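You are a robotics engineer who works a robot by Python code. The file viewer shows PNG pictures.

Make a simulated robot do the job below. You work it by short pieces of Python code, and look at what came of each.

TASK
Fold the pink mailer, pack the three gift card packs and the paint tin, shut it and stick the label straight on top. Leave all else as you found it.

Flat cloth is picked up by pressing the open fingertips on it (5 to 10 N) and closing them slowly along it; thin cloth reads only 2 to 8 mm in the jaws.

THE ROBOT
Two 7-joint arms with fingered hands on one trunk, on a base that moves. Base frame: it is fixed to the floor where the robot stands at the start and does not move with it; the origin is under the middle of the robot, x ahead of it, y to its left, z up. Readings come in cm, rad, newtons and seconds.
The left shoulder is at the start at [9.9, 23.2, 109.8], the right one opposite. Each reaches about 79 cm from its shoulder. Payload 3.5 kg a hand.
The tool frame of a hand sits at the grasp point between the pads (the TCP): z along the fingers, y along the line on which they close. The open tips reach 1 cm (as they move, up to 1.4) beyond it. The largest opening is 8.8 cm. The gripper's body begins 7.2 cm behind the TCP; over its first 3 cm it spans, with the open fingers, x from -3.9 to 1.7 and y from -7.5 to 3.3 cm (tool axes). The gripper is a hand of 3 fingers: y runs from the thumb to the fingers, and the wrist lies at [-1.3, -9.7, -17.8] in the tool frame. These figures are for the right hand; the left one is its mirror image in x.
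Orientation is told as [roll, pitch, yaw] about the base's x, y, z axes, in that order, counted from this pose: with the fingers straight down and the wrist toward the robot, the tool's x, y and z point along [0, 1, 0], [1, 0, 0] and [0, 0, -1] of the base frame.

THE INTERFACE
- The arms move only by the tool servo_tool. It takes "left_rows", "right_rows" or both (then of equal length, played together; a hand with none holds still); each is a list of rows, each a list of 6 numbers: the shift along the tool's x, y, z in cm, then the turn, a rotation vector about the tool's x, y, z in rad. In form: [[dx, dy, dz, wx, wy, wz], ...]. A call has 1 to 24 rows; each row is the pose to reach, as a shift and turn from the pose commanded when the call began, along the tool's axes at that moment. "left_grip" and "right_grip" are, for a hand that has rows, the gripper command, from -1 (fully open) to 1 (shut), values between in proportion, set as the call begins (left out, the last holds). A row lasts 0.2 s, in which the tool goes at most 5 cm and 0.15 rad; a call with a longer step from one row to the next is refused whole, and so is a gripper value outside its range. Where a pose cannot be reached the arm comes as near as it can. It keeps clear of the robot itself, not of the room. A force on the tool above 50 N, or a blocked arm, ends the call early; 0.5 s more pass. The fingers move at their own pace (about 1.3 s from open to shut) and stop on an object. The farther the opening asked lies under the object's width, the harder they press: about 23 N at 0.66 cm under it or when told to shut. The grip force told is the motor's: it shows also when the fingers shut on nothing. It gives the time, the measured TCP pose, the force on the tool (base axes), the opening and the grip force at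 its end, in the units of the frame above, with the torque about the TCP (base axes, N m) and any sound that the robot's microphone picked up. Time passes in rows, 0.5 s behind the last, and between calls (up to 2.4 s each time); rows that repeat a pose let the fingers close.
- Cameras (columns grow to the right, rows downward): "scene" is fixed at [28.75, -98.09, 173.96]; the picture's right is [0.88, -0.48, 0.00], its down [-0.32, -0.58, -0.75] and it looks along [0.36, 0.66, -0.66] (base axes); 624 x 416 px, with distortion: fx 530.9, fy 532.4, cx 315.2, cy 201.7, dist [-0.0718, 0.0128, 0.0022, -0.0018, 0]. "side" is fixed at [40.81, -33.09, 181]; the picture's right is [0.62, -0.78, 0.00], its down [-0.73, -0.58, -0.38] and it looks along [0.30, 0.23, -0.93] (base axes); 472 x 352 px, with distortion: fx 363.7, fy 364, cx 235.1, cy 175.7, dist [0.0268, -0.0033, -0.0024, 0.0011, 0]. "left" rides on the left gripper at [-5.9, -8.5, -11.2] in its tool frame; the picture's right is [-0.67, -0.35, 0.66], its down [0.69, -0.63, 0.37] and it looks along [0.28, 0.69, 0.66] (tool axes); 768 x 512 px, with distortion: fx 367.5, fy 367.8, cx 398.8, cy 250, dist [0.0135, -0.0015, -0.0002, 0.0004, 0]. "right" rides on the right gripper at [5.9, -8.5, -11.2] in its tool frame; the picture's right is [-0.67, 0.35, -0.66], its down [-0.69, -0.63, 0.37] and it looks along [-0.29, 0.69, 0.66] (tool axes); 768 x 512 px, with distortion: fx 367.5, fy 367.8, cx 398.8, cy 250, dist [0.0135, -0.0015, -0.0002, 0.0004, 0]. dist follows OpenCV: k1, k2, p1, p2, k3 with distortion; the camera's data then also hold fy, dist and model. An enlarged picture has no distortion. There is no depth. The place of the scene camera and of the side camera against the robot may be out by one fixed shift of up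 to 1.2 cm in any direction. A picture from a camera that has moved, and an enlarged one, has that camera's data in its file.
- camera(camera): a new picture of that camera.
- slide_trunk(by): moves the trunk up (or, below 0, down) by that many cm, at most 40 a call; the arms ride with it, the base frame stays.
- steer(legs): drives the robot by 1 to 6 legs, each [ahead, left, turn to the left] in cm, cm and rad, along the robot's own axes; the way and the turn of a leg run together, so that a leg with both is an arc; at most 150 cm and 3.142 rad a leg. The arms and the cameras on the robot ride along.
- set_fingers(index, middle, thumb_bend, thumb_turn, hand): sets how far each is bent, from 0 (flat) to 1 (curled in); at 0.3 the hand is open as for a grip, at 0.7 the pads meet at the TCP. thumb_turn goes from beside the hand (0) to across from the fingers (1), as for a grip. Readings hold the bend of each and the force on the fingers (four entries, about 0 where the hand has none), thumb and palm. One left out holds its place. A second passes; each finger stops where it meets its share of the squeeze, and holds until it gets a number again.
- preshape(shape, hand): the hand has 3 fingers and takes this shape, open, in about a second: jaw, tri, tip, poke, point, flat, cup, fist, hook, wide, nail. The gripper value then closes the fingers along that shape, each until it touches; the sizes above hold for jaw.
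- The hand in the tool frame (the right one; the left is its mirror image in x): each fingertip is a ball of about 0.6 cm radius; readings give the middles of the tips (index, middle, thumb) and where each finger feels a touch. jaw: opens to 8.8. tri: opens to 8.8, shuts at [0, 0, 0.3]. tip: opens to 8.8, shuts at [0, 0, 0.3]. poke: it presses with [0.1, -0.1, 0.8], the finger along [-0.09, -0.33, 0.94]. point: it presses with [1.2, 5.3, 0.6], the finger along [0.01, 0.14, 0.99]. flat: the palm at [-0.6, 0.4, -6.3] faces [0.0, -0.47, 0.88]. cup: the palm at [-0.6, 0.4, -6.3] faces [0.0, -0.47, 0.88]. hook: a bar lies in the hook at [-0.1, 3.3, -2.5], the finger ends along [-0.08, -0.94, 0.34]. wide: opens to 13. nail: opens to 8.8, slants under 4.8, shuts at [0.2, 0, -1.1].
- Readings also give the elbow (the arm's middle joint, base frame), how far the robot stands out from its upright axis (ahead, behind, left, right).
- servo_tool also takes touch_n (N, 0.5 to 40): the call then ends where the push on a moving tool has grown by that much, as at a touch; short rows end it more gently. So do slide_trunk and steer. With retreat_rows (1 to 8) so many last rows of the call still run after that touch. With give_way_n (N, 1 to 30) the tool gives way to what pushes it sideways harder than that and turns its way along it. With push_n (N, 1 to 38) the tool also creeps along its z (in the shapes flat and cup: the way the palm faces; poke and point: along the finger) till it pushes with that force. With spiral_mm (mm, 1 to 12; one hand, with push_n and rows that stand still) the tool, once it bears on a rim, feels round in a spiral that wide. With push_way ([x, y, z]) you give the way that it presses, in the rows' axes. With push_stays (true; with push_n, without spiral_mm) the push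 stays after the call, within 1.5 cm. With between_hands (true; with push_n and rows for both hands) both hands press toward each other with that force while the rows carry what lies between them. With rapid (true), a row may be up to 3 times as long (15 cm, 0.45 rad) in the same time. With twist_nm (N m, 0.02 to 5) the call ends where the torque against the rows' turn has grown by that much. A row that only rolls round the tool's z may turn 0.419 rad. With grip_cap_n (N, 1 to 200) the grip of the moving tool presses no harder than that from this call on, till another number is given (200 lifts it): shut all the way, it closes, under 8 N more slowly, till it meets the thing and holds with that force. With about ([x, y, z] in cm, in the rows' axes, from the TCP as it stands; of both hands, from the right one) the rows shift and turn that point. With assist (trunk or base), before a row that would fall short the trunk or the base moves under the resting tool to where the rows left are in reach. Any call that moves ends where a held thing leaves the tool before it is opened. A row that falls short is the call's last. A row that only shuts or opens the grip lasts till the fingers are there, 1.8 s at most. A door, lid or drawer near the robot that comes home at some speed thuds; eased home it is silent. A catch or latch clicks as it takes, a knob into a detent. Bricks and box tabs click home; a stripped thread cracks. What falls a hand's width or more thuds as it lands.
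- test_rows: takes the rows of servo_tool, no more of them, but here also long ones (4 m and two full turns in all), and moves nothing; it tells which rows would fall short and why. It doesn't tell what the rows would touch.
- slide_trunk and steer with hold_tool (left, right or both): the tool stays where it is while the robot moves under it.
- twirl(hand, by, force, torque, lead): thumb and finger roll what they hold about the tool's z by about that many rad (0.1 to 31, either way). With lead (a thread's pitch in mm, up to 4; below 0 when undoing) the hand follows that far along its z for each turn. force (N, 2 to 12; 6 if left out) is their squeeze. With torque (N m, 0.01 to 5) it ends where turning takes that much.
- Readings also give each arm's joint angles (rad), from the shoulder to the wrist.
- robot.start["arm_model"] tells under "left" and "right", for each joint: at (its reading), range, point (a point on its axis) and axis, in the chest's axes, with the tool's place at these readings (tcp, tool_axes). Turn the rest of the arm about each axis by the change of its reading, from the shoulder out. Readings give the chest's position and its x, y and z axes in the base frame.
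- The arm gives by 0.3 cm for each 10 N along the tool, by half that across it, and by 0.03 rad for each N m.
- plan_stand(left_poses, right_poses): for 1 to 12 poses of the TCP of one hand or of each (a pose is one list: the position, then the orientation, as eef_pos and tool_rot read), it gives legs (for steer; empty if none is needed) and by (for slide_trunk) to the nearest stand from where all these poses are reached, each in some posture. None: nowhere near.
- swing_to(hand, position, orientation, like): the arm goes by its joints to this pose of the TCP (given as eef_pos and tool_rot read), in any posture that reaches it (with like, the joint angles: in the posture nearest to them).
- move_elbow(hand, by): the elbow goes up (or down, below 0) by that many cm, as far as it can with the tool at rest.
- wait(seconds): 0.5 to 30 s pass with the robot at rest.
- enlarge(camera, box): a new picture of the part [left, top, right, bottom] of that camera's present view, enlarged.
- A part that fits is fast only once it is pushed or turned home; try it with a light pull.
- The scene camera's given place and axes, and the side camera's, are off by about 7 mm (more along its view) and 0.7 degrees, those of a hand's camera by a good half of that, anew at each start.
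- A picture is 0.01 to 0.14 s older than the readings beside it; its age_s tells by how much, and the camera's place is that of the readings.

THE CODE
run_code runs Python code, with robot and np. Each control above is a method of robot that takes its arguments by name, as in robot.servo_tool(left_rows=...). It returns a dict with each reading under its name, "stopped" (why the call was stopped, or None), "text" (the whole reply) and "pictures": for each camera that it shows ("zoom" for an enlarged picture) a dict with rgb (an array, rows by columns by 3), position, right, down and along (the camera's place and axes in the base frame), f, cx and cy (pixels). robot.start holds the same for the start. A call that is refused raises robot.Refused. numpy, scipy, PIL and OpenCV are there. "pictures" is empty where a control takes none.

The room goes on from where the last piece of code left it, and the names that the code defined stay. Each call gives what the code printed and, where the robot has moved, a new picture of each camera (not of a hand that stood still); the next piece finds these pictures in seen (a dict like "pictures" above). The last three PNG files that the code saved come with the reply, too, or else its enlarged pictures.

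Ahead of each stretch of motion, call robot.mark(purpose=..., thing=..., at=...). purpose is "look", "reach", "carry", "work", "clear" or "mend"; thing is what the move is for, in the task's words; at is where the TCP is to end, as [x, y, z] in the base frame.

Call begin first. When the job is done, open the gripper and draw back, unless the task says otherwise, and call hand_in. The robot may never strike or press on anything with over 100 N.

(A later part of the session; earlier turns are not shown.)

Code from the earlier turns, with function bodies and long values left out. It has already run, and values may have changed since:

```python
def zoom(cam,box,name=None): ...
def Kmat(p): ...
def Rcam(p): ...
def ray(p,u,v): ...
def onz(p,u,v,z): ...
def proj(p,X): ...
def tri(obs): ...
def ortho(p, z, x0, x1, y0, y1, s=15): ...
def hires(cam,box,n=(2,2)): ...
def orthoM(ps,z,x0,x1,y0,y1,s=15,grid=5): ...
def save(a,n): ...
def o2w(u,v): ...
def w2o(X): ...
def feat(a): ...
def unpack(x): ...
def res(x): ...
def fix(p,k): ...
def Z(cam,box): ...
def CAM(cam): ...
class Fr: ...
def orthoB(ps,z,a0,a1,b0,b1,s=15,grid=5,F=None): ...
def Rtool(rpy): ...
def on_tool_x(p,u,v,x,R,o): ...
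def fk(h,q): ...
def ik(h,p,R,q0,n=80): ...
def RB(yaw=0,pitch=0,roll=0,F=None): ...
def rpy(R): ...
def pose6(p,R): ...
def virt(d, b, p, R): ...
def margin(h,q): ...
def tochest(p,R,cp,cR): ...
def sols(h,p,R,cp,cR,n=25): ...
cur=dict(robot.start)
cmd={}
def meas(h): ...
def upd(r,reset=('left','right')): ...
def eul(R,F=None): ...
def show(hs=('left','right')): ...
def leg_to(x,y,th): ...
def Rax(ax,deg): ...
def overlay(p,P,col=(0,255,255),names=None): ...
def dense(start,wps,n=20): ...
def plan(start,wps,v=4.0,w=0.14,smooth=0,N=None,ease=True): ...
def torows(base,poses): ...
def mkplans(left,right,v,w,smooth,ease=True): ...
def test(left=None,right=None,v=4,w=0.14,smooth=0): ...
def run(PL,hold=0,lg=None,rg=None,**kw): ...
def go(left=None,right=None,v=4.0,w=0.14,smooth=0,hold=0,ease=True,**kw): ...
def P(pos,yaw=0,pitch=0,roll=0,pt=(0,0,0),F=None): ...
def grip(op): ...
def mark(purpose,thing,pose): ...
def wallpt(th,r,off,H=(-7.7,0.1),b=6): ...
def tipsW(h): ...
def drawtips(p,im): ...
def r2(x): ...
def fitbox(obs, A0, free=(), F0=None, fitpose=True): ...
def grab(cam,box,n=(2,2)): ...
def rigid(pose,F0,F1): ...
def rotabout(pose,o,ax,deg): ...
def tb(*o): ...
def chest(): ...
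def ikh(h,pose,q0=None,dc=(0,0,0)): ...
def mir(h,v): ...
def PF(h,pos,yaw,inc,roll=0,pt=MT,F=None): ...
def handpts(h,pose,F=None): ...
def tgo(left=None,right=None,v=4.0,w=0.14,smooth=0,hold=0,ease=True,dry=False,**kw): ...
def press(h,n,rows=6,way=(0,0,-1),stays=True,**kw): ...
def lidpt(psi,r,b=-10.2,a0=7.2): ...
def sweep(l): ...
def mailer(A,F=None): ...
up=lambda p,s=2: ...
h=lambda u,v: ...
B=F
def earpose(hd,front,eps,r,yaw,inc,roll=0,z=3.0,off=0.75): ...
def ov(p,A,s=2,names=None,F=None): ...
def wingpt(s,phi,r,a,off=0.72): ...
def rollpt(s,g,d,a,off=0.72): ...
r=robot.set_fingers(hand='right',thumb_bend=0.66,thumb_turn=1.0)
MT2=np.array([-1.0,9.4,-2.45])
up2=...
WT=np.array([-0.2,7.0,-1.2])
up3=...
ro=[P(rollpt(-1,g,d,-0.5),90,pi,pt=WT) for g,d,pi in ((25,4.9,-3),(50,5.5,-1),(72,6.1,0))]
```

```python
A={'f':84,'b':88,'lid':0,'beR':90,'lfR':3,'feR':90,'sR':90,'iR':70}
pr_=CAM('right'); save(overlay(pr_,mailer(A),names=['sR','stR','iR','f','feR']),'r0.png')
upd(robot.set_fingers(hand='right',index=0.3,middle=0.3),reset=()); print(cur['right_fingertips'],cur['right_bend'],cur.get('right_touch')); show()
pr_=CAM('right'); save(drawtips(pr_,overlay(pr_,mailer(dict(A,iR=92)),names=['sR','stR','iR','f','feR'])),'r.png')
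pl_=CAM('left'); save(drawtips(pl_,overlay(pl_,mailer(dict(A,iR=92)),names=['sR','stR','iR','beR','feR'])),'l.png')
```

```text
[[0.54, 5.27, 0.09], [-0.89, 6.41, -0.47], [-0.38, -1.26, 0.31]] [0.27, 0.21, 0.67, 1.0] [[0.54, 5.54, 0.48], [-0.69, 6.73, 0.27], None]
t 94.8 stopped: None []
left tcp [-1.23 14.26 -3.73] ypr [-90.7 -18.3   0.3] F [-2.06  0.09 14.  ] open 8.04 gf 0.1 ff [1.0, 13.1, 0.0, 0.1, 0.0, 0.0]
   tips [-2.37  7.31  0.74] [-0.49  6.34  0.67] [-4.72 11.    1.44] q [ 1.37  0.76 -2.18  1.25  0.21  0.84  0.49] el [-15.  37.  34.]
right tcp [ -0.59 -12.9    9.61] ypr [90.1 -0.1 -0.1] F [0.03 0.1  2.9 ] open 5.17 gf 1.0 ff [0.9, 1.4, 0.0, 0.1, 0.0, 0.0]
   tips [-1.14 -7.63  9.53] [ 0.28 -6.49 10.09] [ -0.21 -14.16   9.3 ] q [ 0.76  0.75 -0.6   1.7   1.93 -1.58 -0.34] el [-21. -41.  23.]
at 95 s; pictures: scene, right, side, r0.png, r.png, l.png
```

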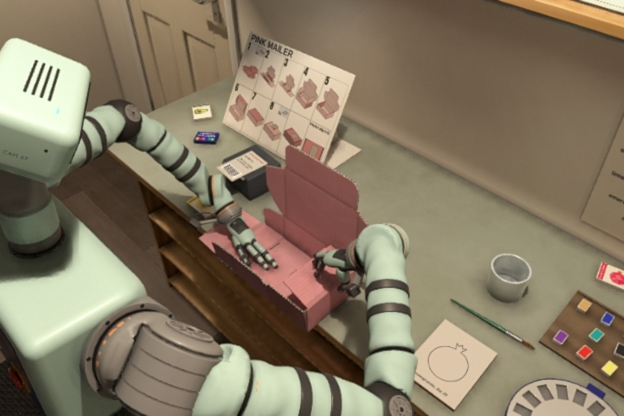

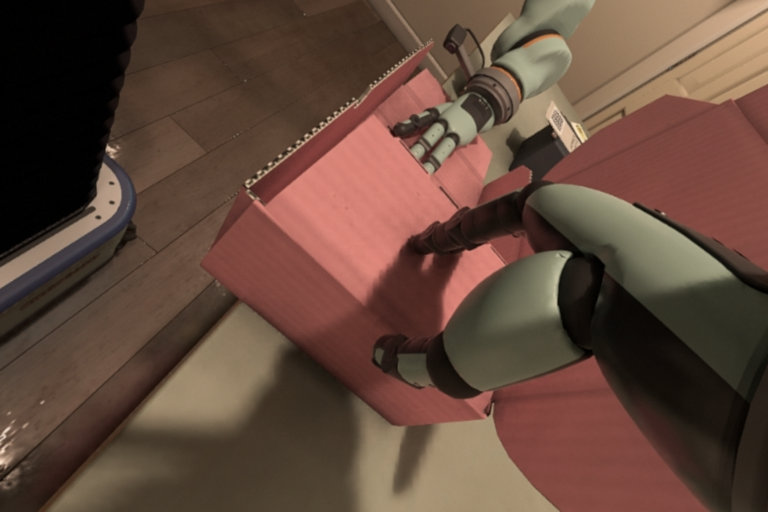

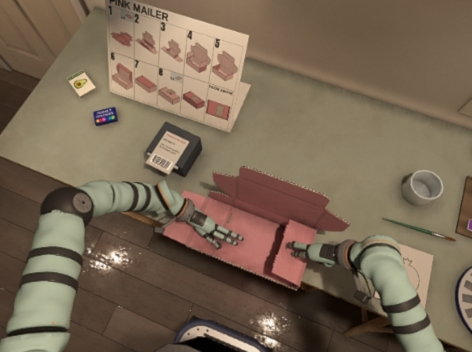

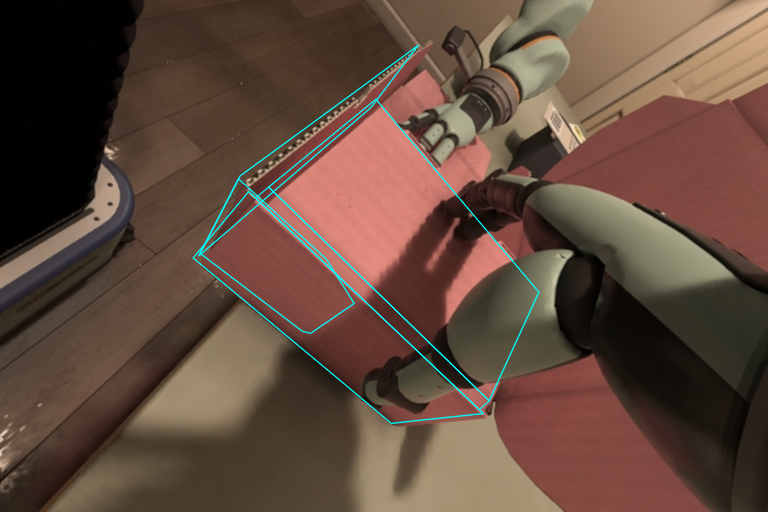

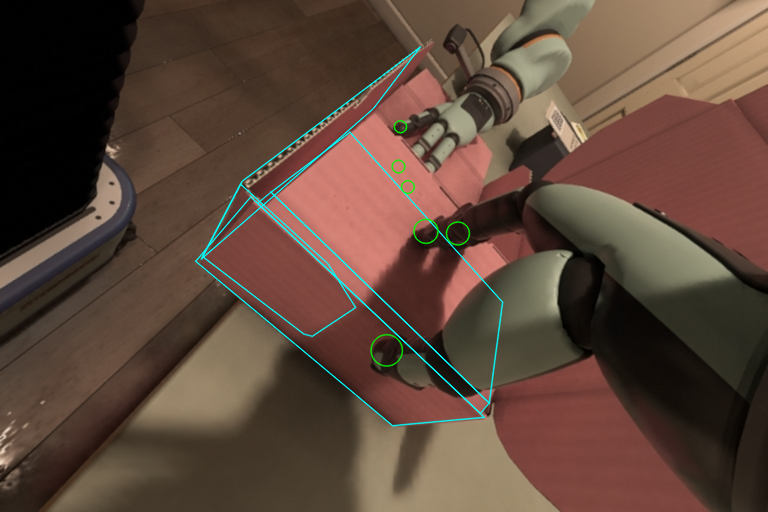

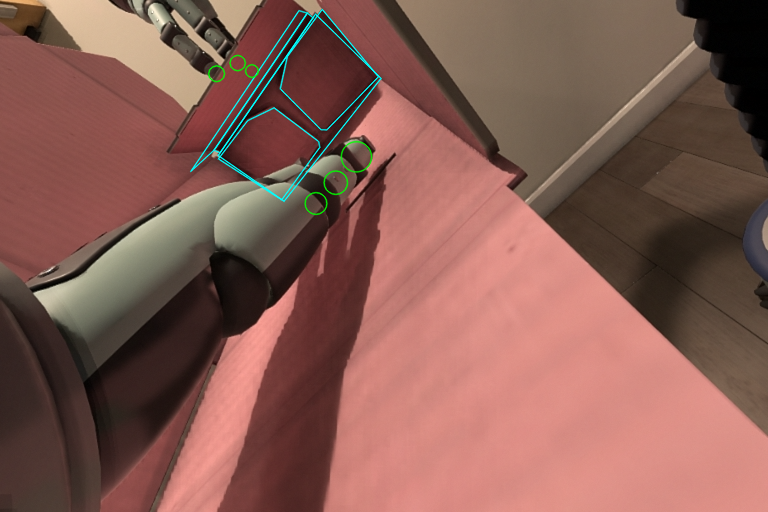

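```python
TT=np.array([-0.38,-1.26,0.31])
d1=[P([0,-13.3,7.0],90,2,pt=TT),P([0,-12.65,5.8],90,4,pt=TT),P([0,-12.6,4.4],90,6,pt=TT)]
mark('work','pink mailer right inner panel',d1[-1])
tgo(right=d1,v=0.6,hold=1); show(); print(cur['right_fingertips'],cur['right_bend'],cur.get('right_touch'))
pr_=CAM('right'); save(drawtips(pr_,overlay(pr_,mailer(dict(A,iR=135)),names=['sR','stR','iR','f'])),'r.png')
pl_=CAM('left'); save(drawtips(pl_,overlay(pl_,mailer(dict(A,iR=135)),names=['iR'])),'l.png')
save(up(Z('side',[250,200,360,310])),'s.png')
```

```text
>> ["right joints allow a turn about the tool's z of: [2.443, -3.84]"]
t 97.8 stopped: None []
left tcp [-1.22 14.08 -3.83] ypr [-90.7 -18.4   0.3] F [-0.57  0.17 15.4 ] open 0.01 gf 0.2 ff [1.8, 13.4, 0.0, 0.0, 0.0, 0.0]
   tips [-2.36  7.13  0.65] [-0.45  6.19  0.43] [-4.71 10.83  1.35] q [ 1.37  0.77 -2.18  1.26  0.21  0.84  0.48] el [-15.  37.  34.]
right tcp [ -0.3  -11.4    4.91] ypr [90.2  5.7 -0.2] F [ 1.47 -1.38  2.5 ] open 4.33 gf 3.1 ff [2.2, 0.0, 0.0, 0.0, 2.6, 0.0]
   tips [-0.83 -6.69  4.13] [ 0.52 -5.53  4.35] [ -0.53 -12.3    4.87] q [ 0.78  0.66 -0.69  1.6   1.78 -1.56 -0.34] el [-21. -38.  21.]
[[0.51, 4.77, 0.31], [-0.85, 5.9, -0.02], [0.23, -0.89, 0.13]] [0.31, 0.24, 0.63, 1.0] [[0.47, 4.68, 0.64], None, [0.26, -0.54, -0.06]]
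at 98 s; pictures: scene, right, left, side, r.png, l.png, s.png
```

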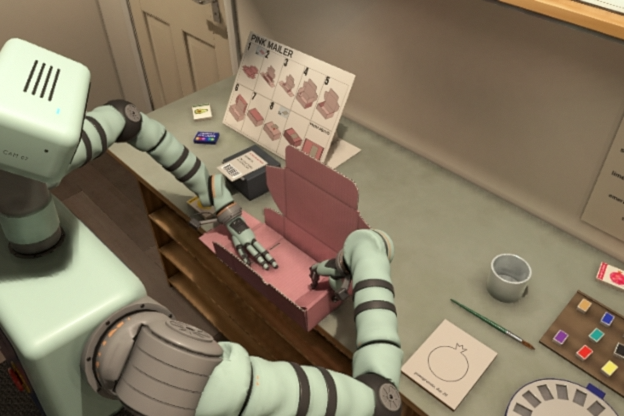

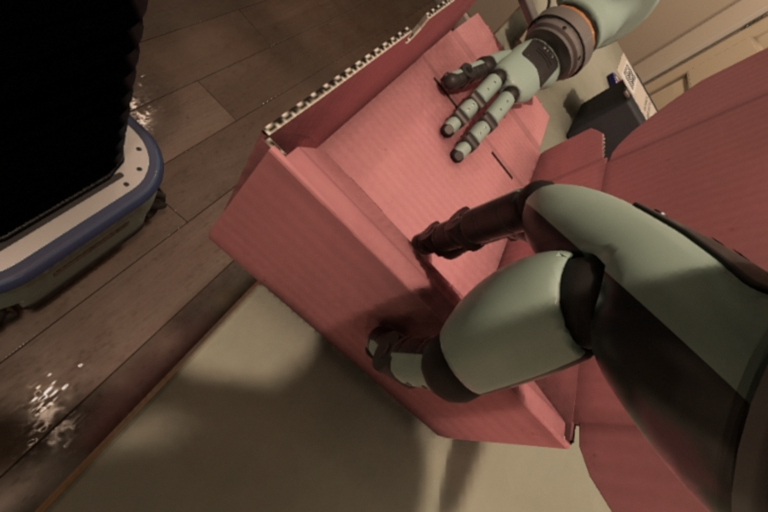

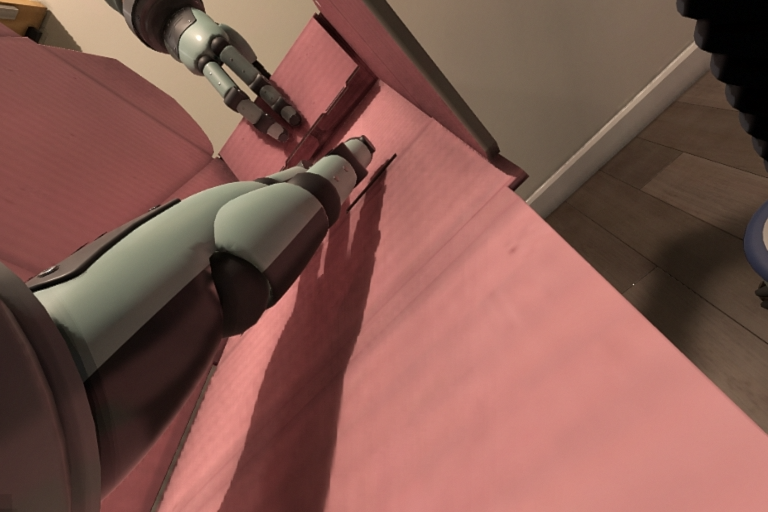

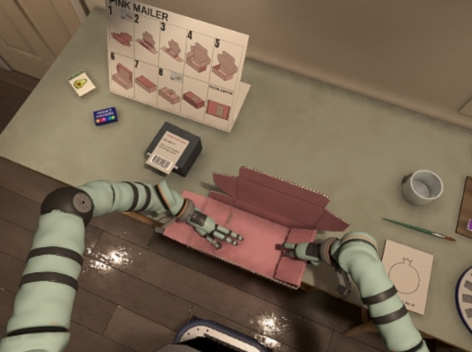

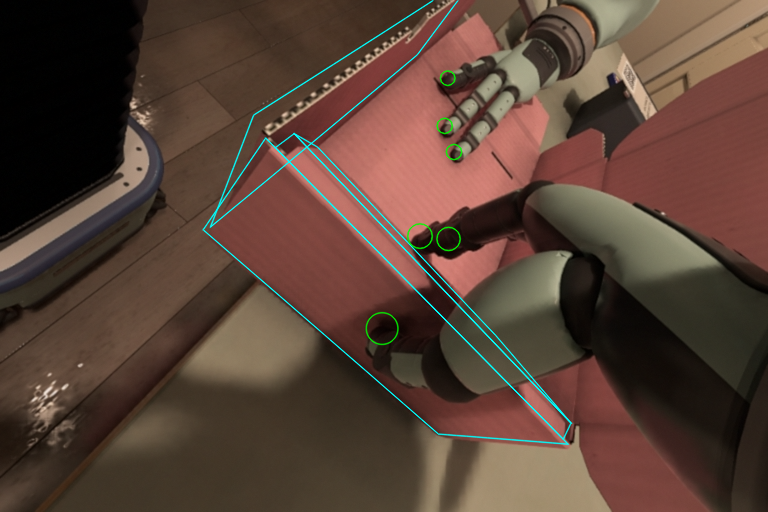

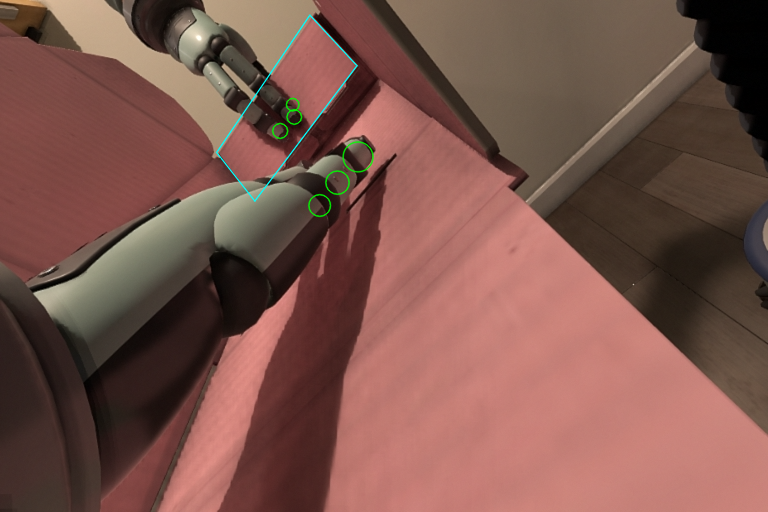

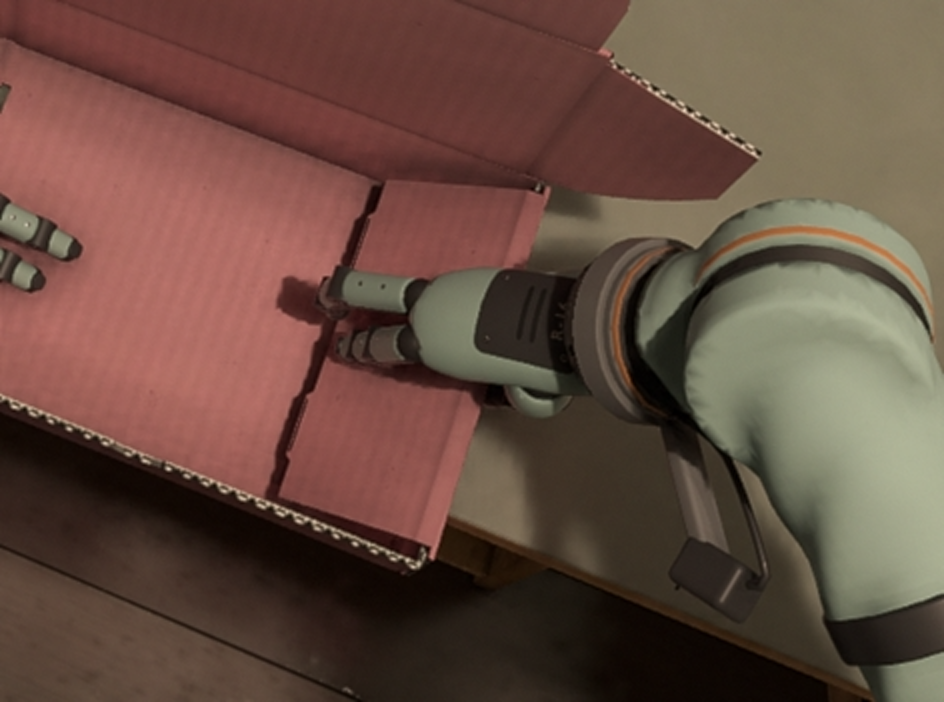

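```python
def extra(r): return [l for l in r['text'].split('\n') if not l.startswith(('left_','right_','t:','trunk travel','robot x','stands out','chest '))]
tgo(right=[P([0,-12.7,3.4],90,5,pt=TT)],v=0.5); show(['right'])
r=robot.set_fingers(hand='right',index=0.75,middle=0.75); upd(r,reset=()); print(extra(r),cur['right_fingertips'],cur['right_bend'],cur.get('right_touch')); show()
pl_=CAM('left'); save(drawtips(pl_,overlay(pl_,mailer(dict(A,iR=180)),names=['iR'])),'l.png')
save(up(Z('side',[250,200,360,310])),'s.png')
```

```text
>> ["right joints allow a turn about the tool's z of: [2.443, -3.665]", 'stopped in row 2 (right hand): the held thing left the tool; the commanded pose is now the measured one']
SHORT/STOP stopped in row 2 (right hand): the held thing left the tool; the commanded pose is now the measured one
t 99.0 stopped: stopped in row 2 (right hand): the held thing left the tool; the commanded pose is now the measured one []
right tcp [ -0.17 -11.35   4.02] ypr [90.2  5.2 -0.6] F [0.71 1.67 0.2 ] open 4.52 gf 1.2 ff [1.5, 0.0, 0.1, 0.0, 0.0, 0.0]
   tips [-0.69 -6.63  3.28] [ 0.66 -5.47  3.52] [ -0.47 -12.62   3.84] q [ 0.76  0.66 -0.69  1.6   1.76 -1.54 -0.37] el [-21. -38.  21.]
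[] [[0.53, 4.43, 0.42], [-1.15, 2.17, 0.22], [0.31, -1.25, 0.29]] [0.34, 0.56, 0.67, 0.99] [None, [-1.06, 1.85, 0.42], None]
t 100.2 stopped: None []
left tcp [-1.22 14.1  -3.81] ypr [-90.6 -18.3   0.2] F [-0.72 -2.08 14.7 ] open 8.05 gf 0.1 ff [1.6, 12.9, 0.0, 0.0, 0.0, 0.0]
   tips [-2.34  7.14  0.66] [-0.42  6.17  0.59] [-4.7  10.84  1.37] q [ 1.37  0.77 -2.18  1.26  0.21  0.84  0.49] el [-15.  37.  34.]
right tcp [ -0.15 -11.3    3.97] ypr [90.3  5.2 -0.6] F [-0.81  2.54 -0.9 ] open 4.13 gf 2.1 ff [0.0, 3.0, 0.0, 0.0, 0.1, 0.1]
   tips [-0.7  -6.93  3.15] [ 0.99 -9.16  3.57] [ -0.45 -12.58   3.79] q [ 0.76  0.65 -0.69  1.6   1.76 -1.54 -0.37] el [-21. -38.  21.]
at 100 s; pictures: scene, right, left, side, l.png, s.png
```

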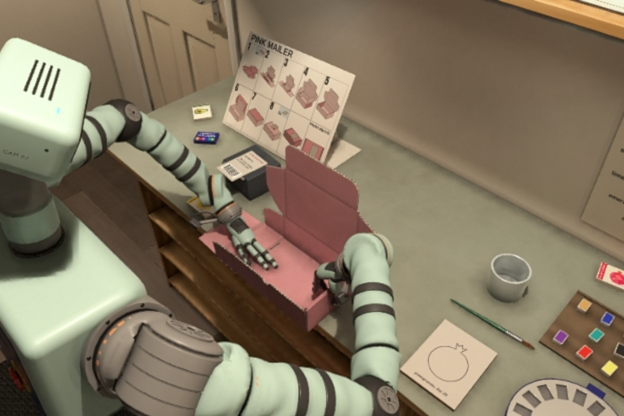

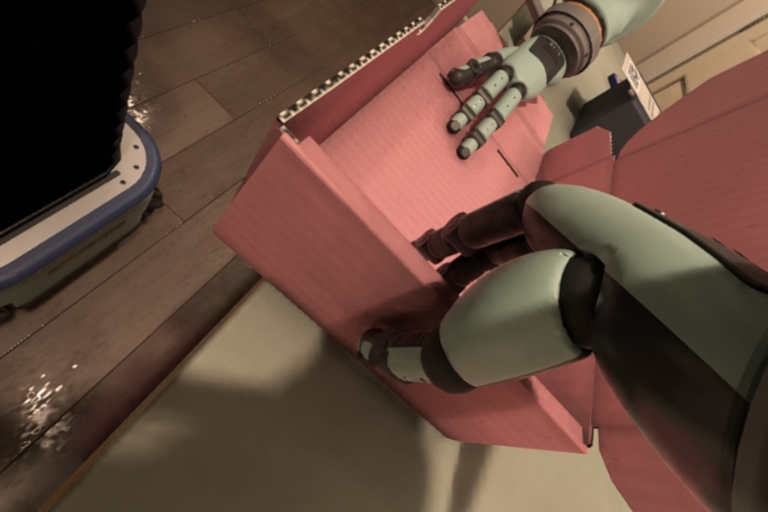

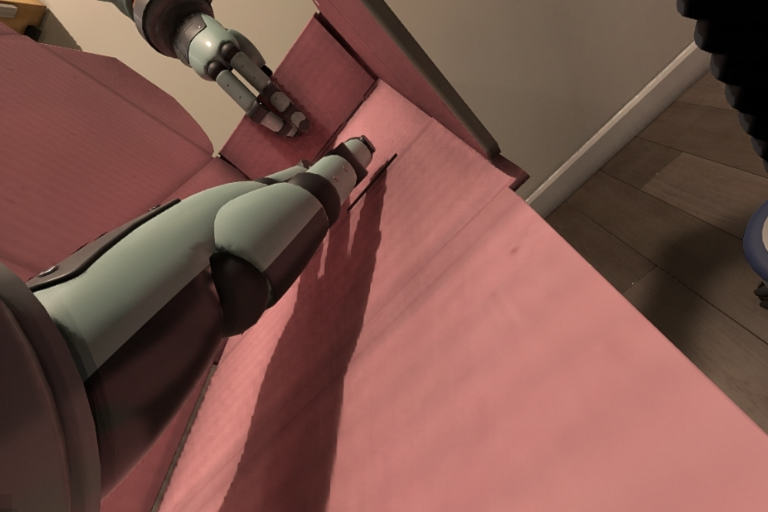

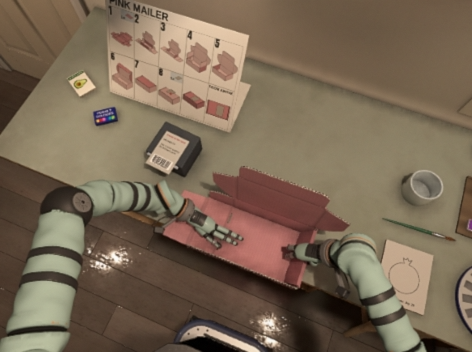

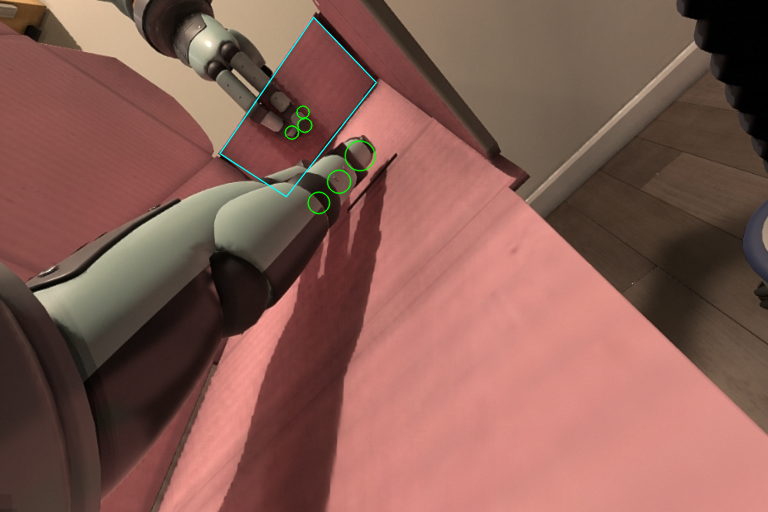

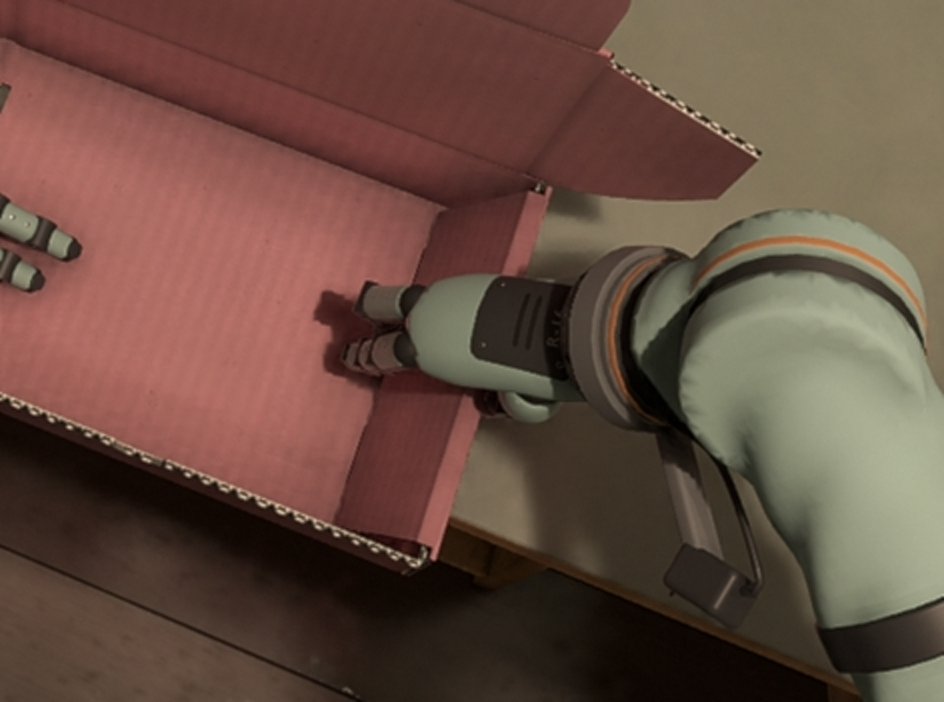

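```python
sq=P([-0.2,-11.55,3.4],90,2)
mark('work','pink mailer right inner panel',sq)
go(right=[sq],v=0.3,hold=5,rg=1); show(); print(cur['right_fingertips'],cur['right_bend'],cur.get('right_touch'),cur['right_shape'])
pl_=CAM('left'); save(drawtips(pl_,overlay(pl_,mailer(dict(A,iR=180)),names=['iR'])),'l.png')
save(up(Z('side',[250,200,360,310])),'s.png'); save(Z('left',[200,0,420,220])['rgb'],'l2.png')
```

```text
>> ["right joints allow a turn about the tool's z of: [2.443, -3.665]"]
t 102.2 stopped: None []
left tcp [-1.24 14.1  -3.8 ] ypr [-90.6 -18.3   0.2] F [-0.03 -0.1  13.4 ] open 8.05 gf 0.0 ff [2.0, 12.4, 0.0, 0.0, 0.0, 0.0]
   tips [-2.36  7.14  0.67] [-0.44  6.17  0.6 ] [-4.72 10.83  1.38] q [ 1.37  0.77 -2.18  1.26  0.21  0.84  0.49] el [-15.  37.  34.]
right tcp [ -0.25 -11.65   3.43] ypr [90.   1.7  0. ] F [ 0.39 -2.2   3.  ] open 3.72 gf 23.2 ff [4.3, 9.8, 0.1, 0.0, 16.1, 0.0]
   tips [-0.81 -8.9   2.67] [ 0.69 -9.16  3.2 ] [ -0.25 -12.24   3.39] q [ 0.72  0.65 -0.65  1.57  1.79 -1.51 -0.44] el [-22. -38.  20.]
[[0.56, 2.77, 0.68], [-0.94, 2.5, 0.16], [0.0, -0.59, 0.06]] [0.46, 0.53, 0.65, 1.0] [[0.52, 2.35, 0.77], [-1.18, 2.2, 0.5], [-0.02, -0.27, 0.04]] wide
at 102 s; pictures: scene, right, side, l.png, s.png, l2.png
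```

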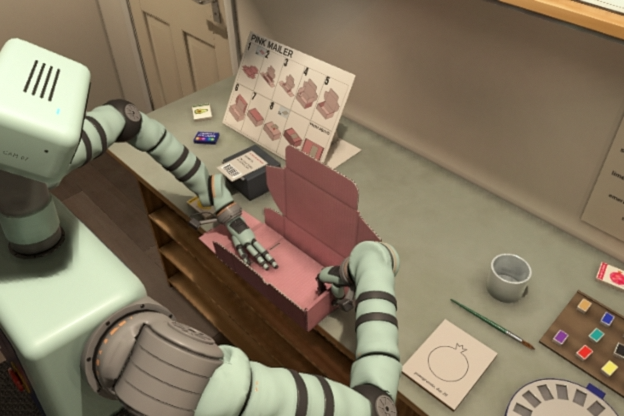

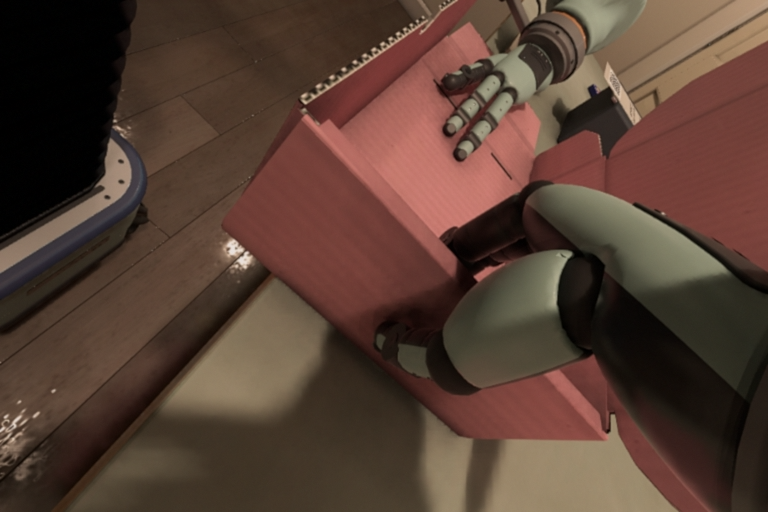

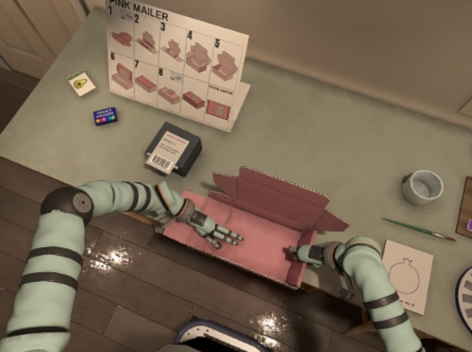

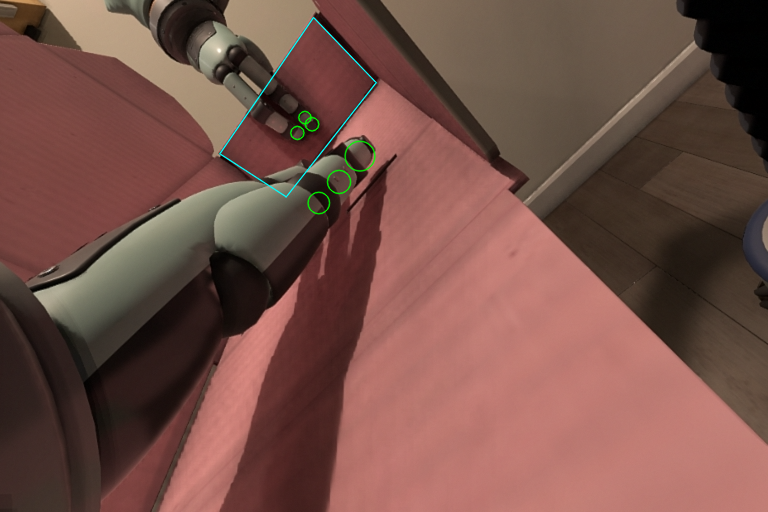

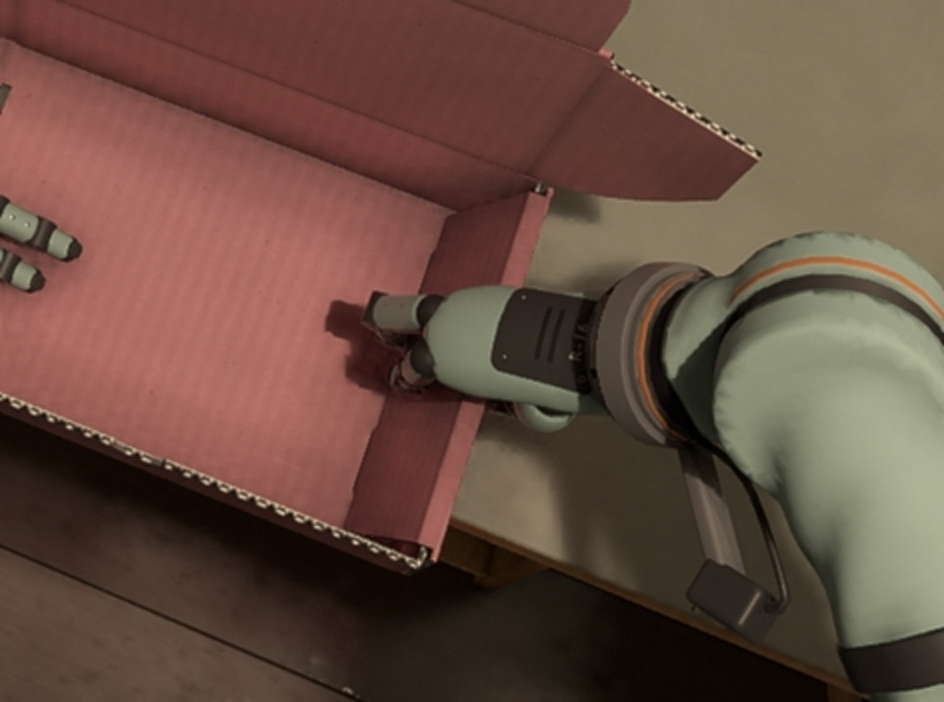

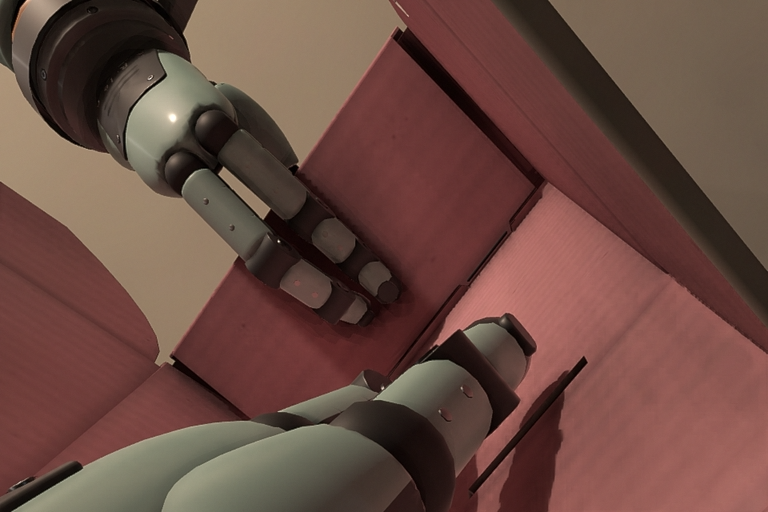

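```python
z1=Z('left',[310,55,410,135]); z2=Z('right',[200,50,400,260]); z3=Z('right',[510,350,670,470])
save(z1['rgb'],'a.png'); save(z2['rgb'],'b.png'); save(z3['rgb'],'c.png')
```

```text
at 102 s; pictures: a.png, b.png, c.png
```

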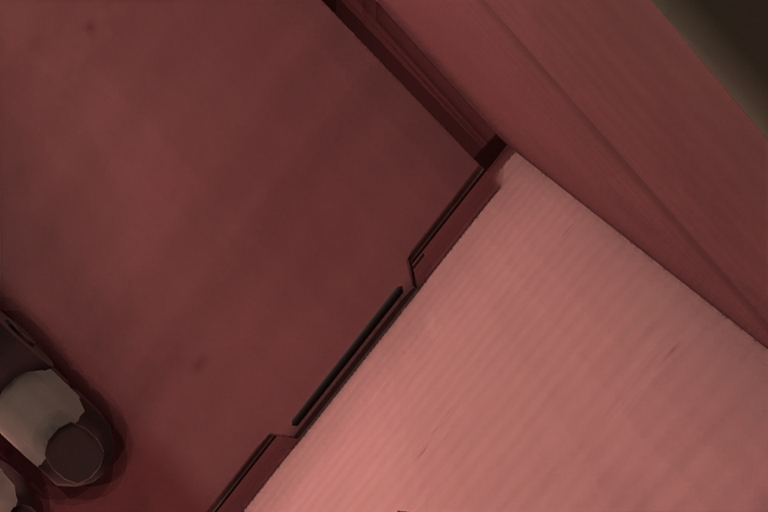

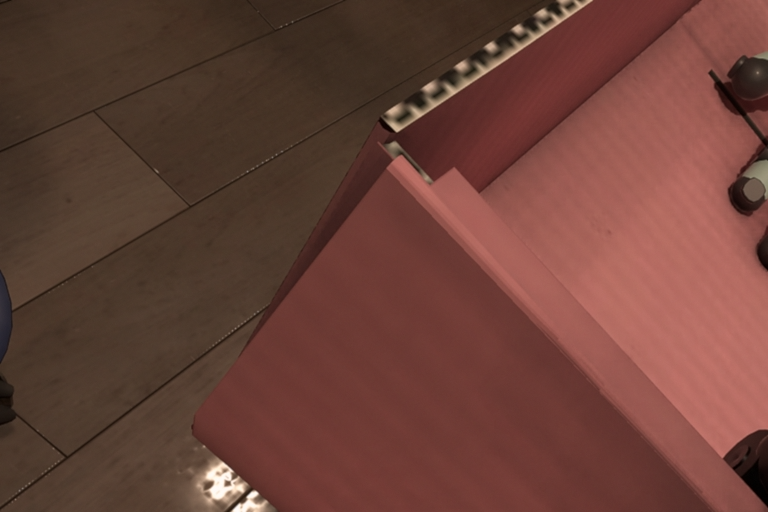

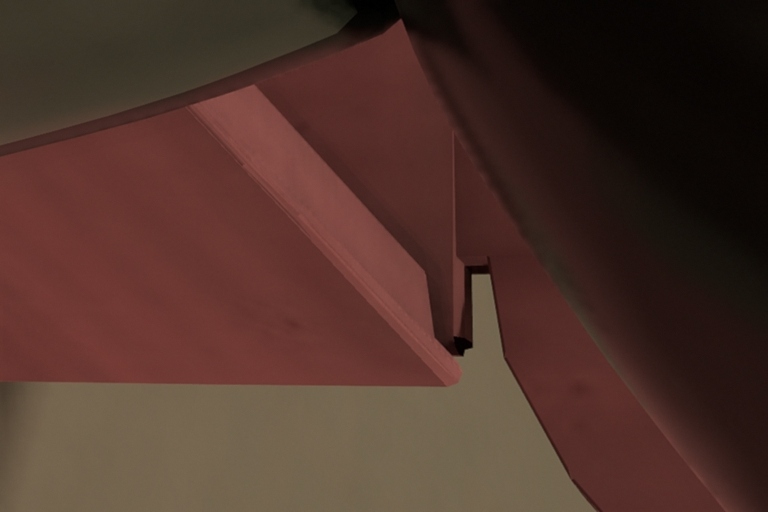

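```python
def onplane(p,u,v,ax,val,F=None):
    F=F or B; o=F.l(p['position']); d=ray(p,u,v)@F.R; return o+d*(val-o[ax])/d[ax]
print('tab',onplane(z1,416,290,2,0.16),onplane(z1,296,437,2,0.16))
print('panel corner',onplane(z1,473,160,0,-7.12), 'tab root',onplane(z1,407,261,0,-5.8))
print('outer top',onplane(z2,388,165,0,-7.8),onplane(z2,402,156,0,-7.8),'outer bottom',onplane(z2,192,428,0,-7.8),'strip inner',onplane(z2,456,167,0,-7.4),'strip outer',onplane(z2,432,183,0,-7.45))
print('front wall top',onplane(z2,382,120,1,-11.65))
print('back: outer',onplane(z3,446,386,0,7.8),'strip',onplane(z3,425,270,0,7.4),onplane(z3,433,338,0,7.45))
print(onplane(z2,192,428,2,0.1))
```

```text
tab [ -5.31 -10.67   0.16] [ -2.56 -11.01   0.16]
panel corner [ -7.12 -17.45  -0.01] tab root [-5.8  -4.81  1.09]
outer top [ -7.8  -10.98   6.36] [ -7.8  -10.62   6.32] outer bottom [ -7.8  -10.2   -3.02] strip inner [-7.4  -9.06  5.58] strip outer [-7.45 -9.53  5.44]
front wall top [ -8.02 -11.65   7.35]
back: outer [  7.8  -12.24   7.44] strip [  7.4  -11.38   7.46] [  7.45 -12.     7.51]
[ -7.51 -11.95   0.1 ]
at 102 s; pictures: none, as the robot has not moved
```

```python
zs_=Z('side',[275,220,335,300]); save(ov(zs_,dict(A,iR=165),3,names=['iR','stR','slot0R','slot1R']),'s.png'); save(up(zs_,3),'s2.png')
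```

```text
at 102 s; pictures: s.png, s2.png
```

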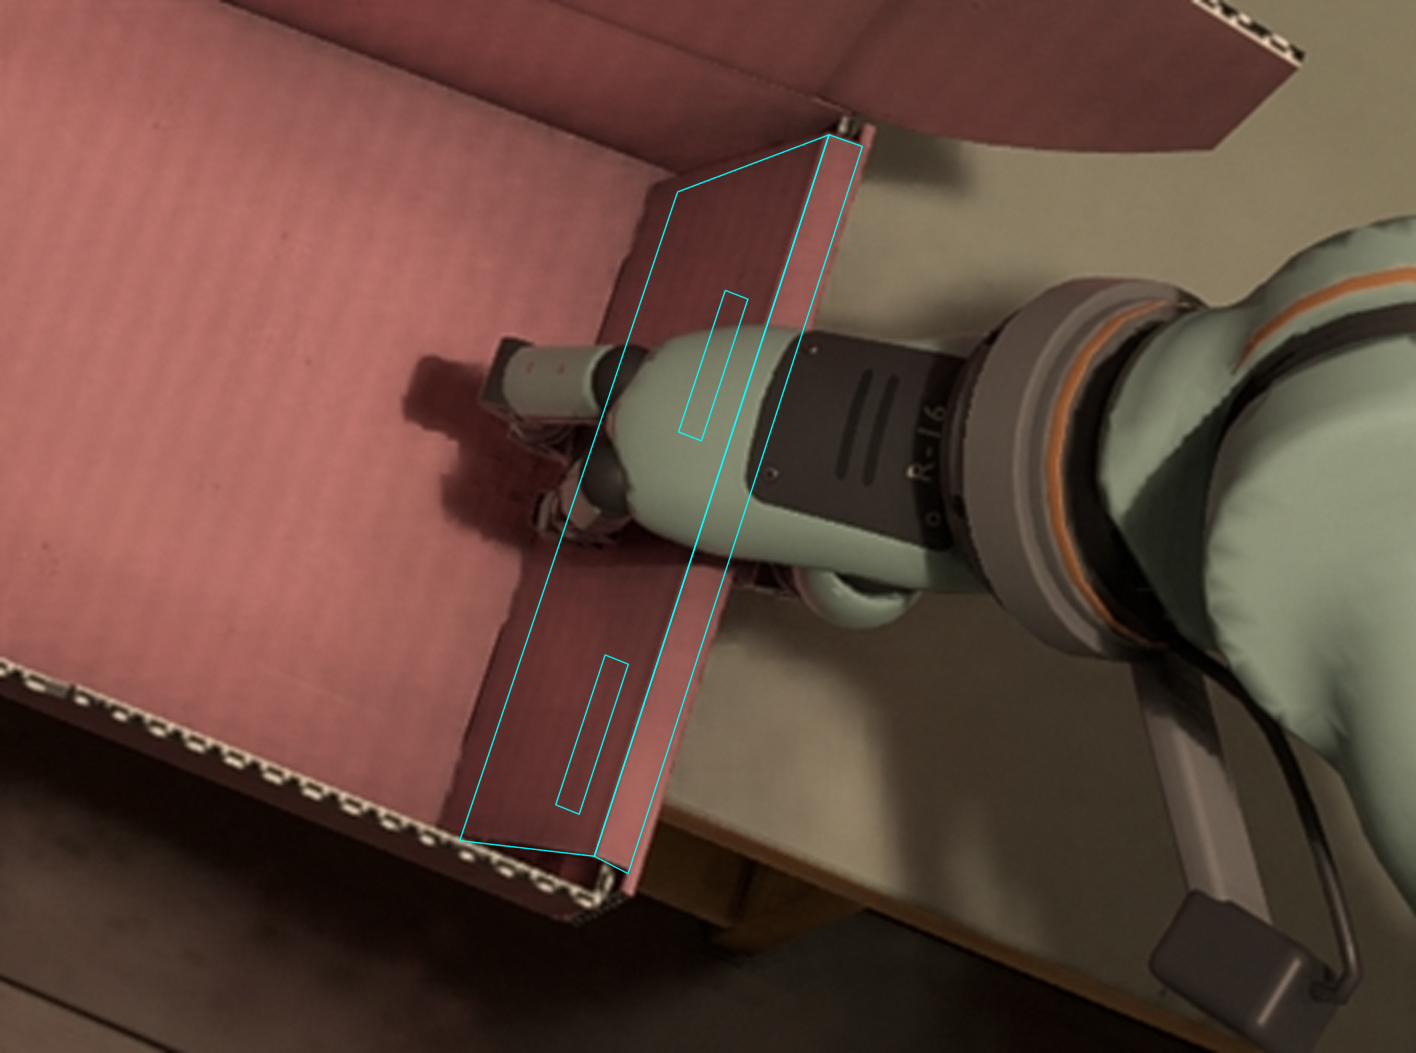

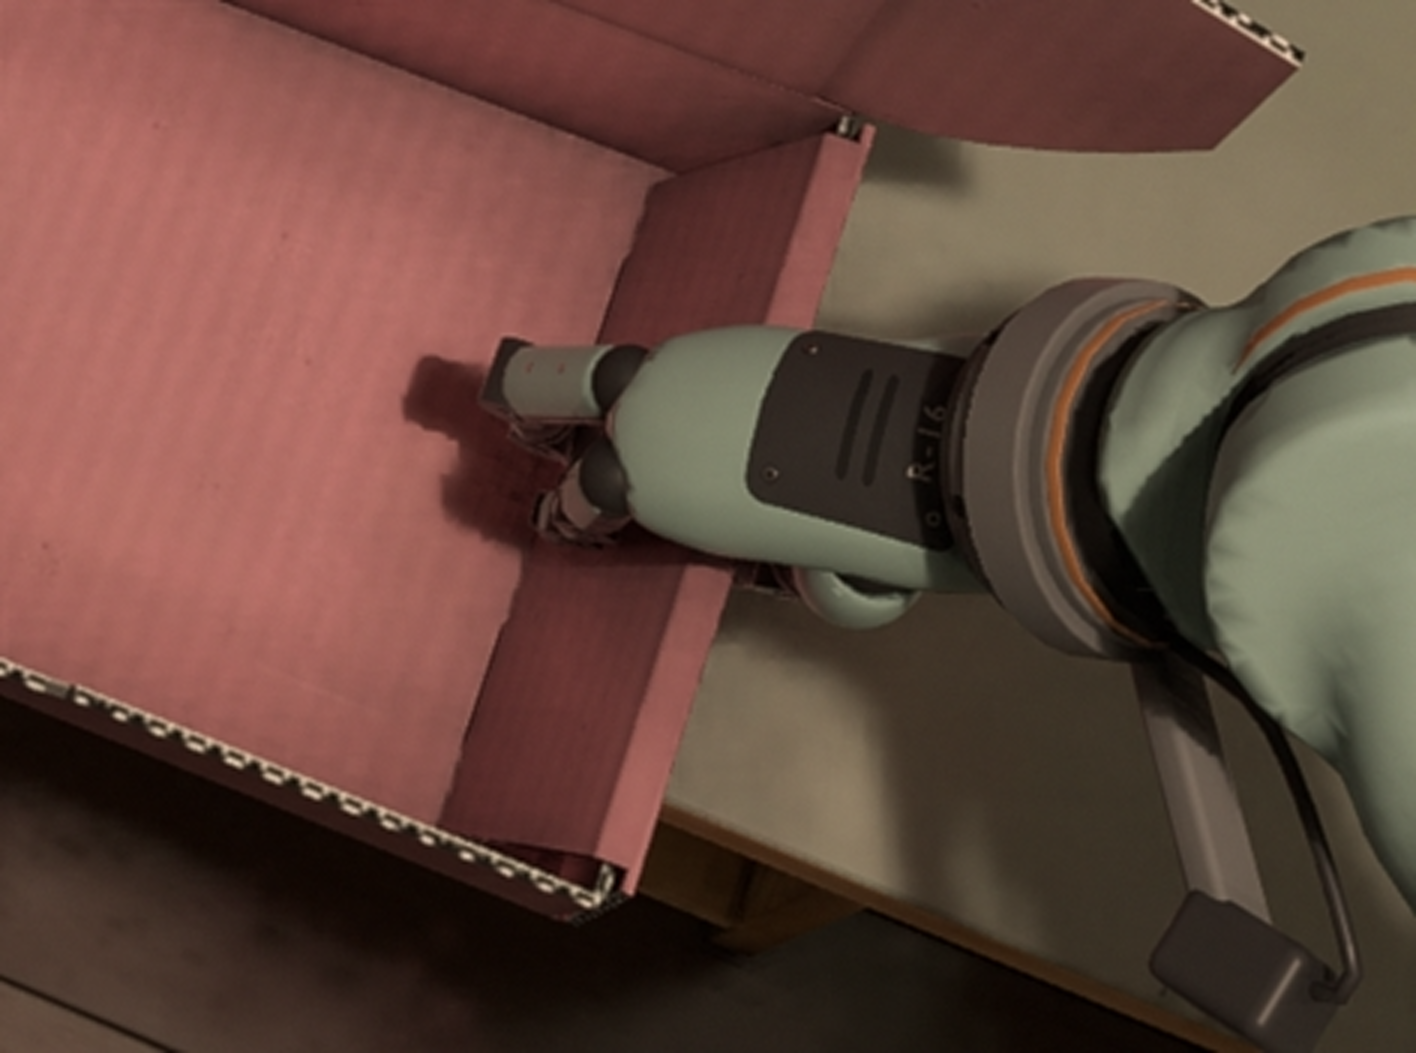

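```python
th=np.array(cur['right_fingertips'][2]); pth=B.l(cmd['right'][0]+cmd['right'][1]@th)
rk=P(pth+[0,-0.1,0],90,-11,pt=th)
r=go(right=[rk],v=0.3,w=0.04,hold=2); show(); print(cur['right_fingertips'],cur['right_bend'],cur.get('right_touch'))
zs_=Z('side',[275,220,335,300]); save(ov(zs_,dict(A,iR=180),2,names=['iR','stR','slot0R','slot1R']),'s.png'); save(Z('left',[310,55,410,135])['rgb'],'a.png')
```

```text
>> ["right joints allow a turn about the tool's z of: [2.443, -3.491]"]
t 104.6 stopped: None []
left tcp [-1.26 14.17 -3.65] ypr [-90.5 -18.5   0.3] F [ 0.28  5.13 14.8 ] open 0.0 gf 0.1 ff [1.6, 13.6, 0.1, 0.0, 0.0, 0.0]
   tips [-2.13  7.21  0.63] [-0.44  6.41  0.56] [-4.74 10.91  1.53] q [ 1.37  0.77 -2.17  1.26  0.21  0.84  0.48] el [-15.  37.  34.]
right tcp [ -0.32 -12.06   3.29] ypr [ 90.1 -10.9  -0.1] F [-1.15 -9.47  1.2 ] open 0.7 gf 22.8 ff [0.7, 10.8, 0.0, 0.0, 21.3, 0.0]
   tips [ -0.77 -10.14   3.4 ] [  0.5  -10.29   3.24] [ -0.3  -11.8    3.13] q [ 0.62  0.64 -0.53  1.52  1.95 -1.45 -0.68] el [-24. -39.  18.]
[[0.45, 1.9, 0.25], [-0.82, 1.72, 0.38], [-0.02, 0.22, 0.21]] [0.59, 0.6, 0.7, 1.0] [[0.56, 1.4, 0.22], [-0.79, 1.39, 0.29], [0.05, 0.45, 0.27]]
at 105 s; pictures: scene, right, side, s.png, a.png
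```

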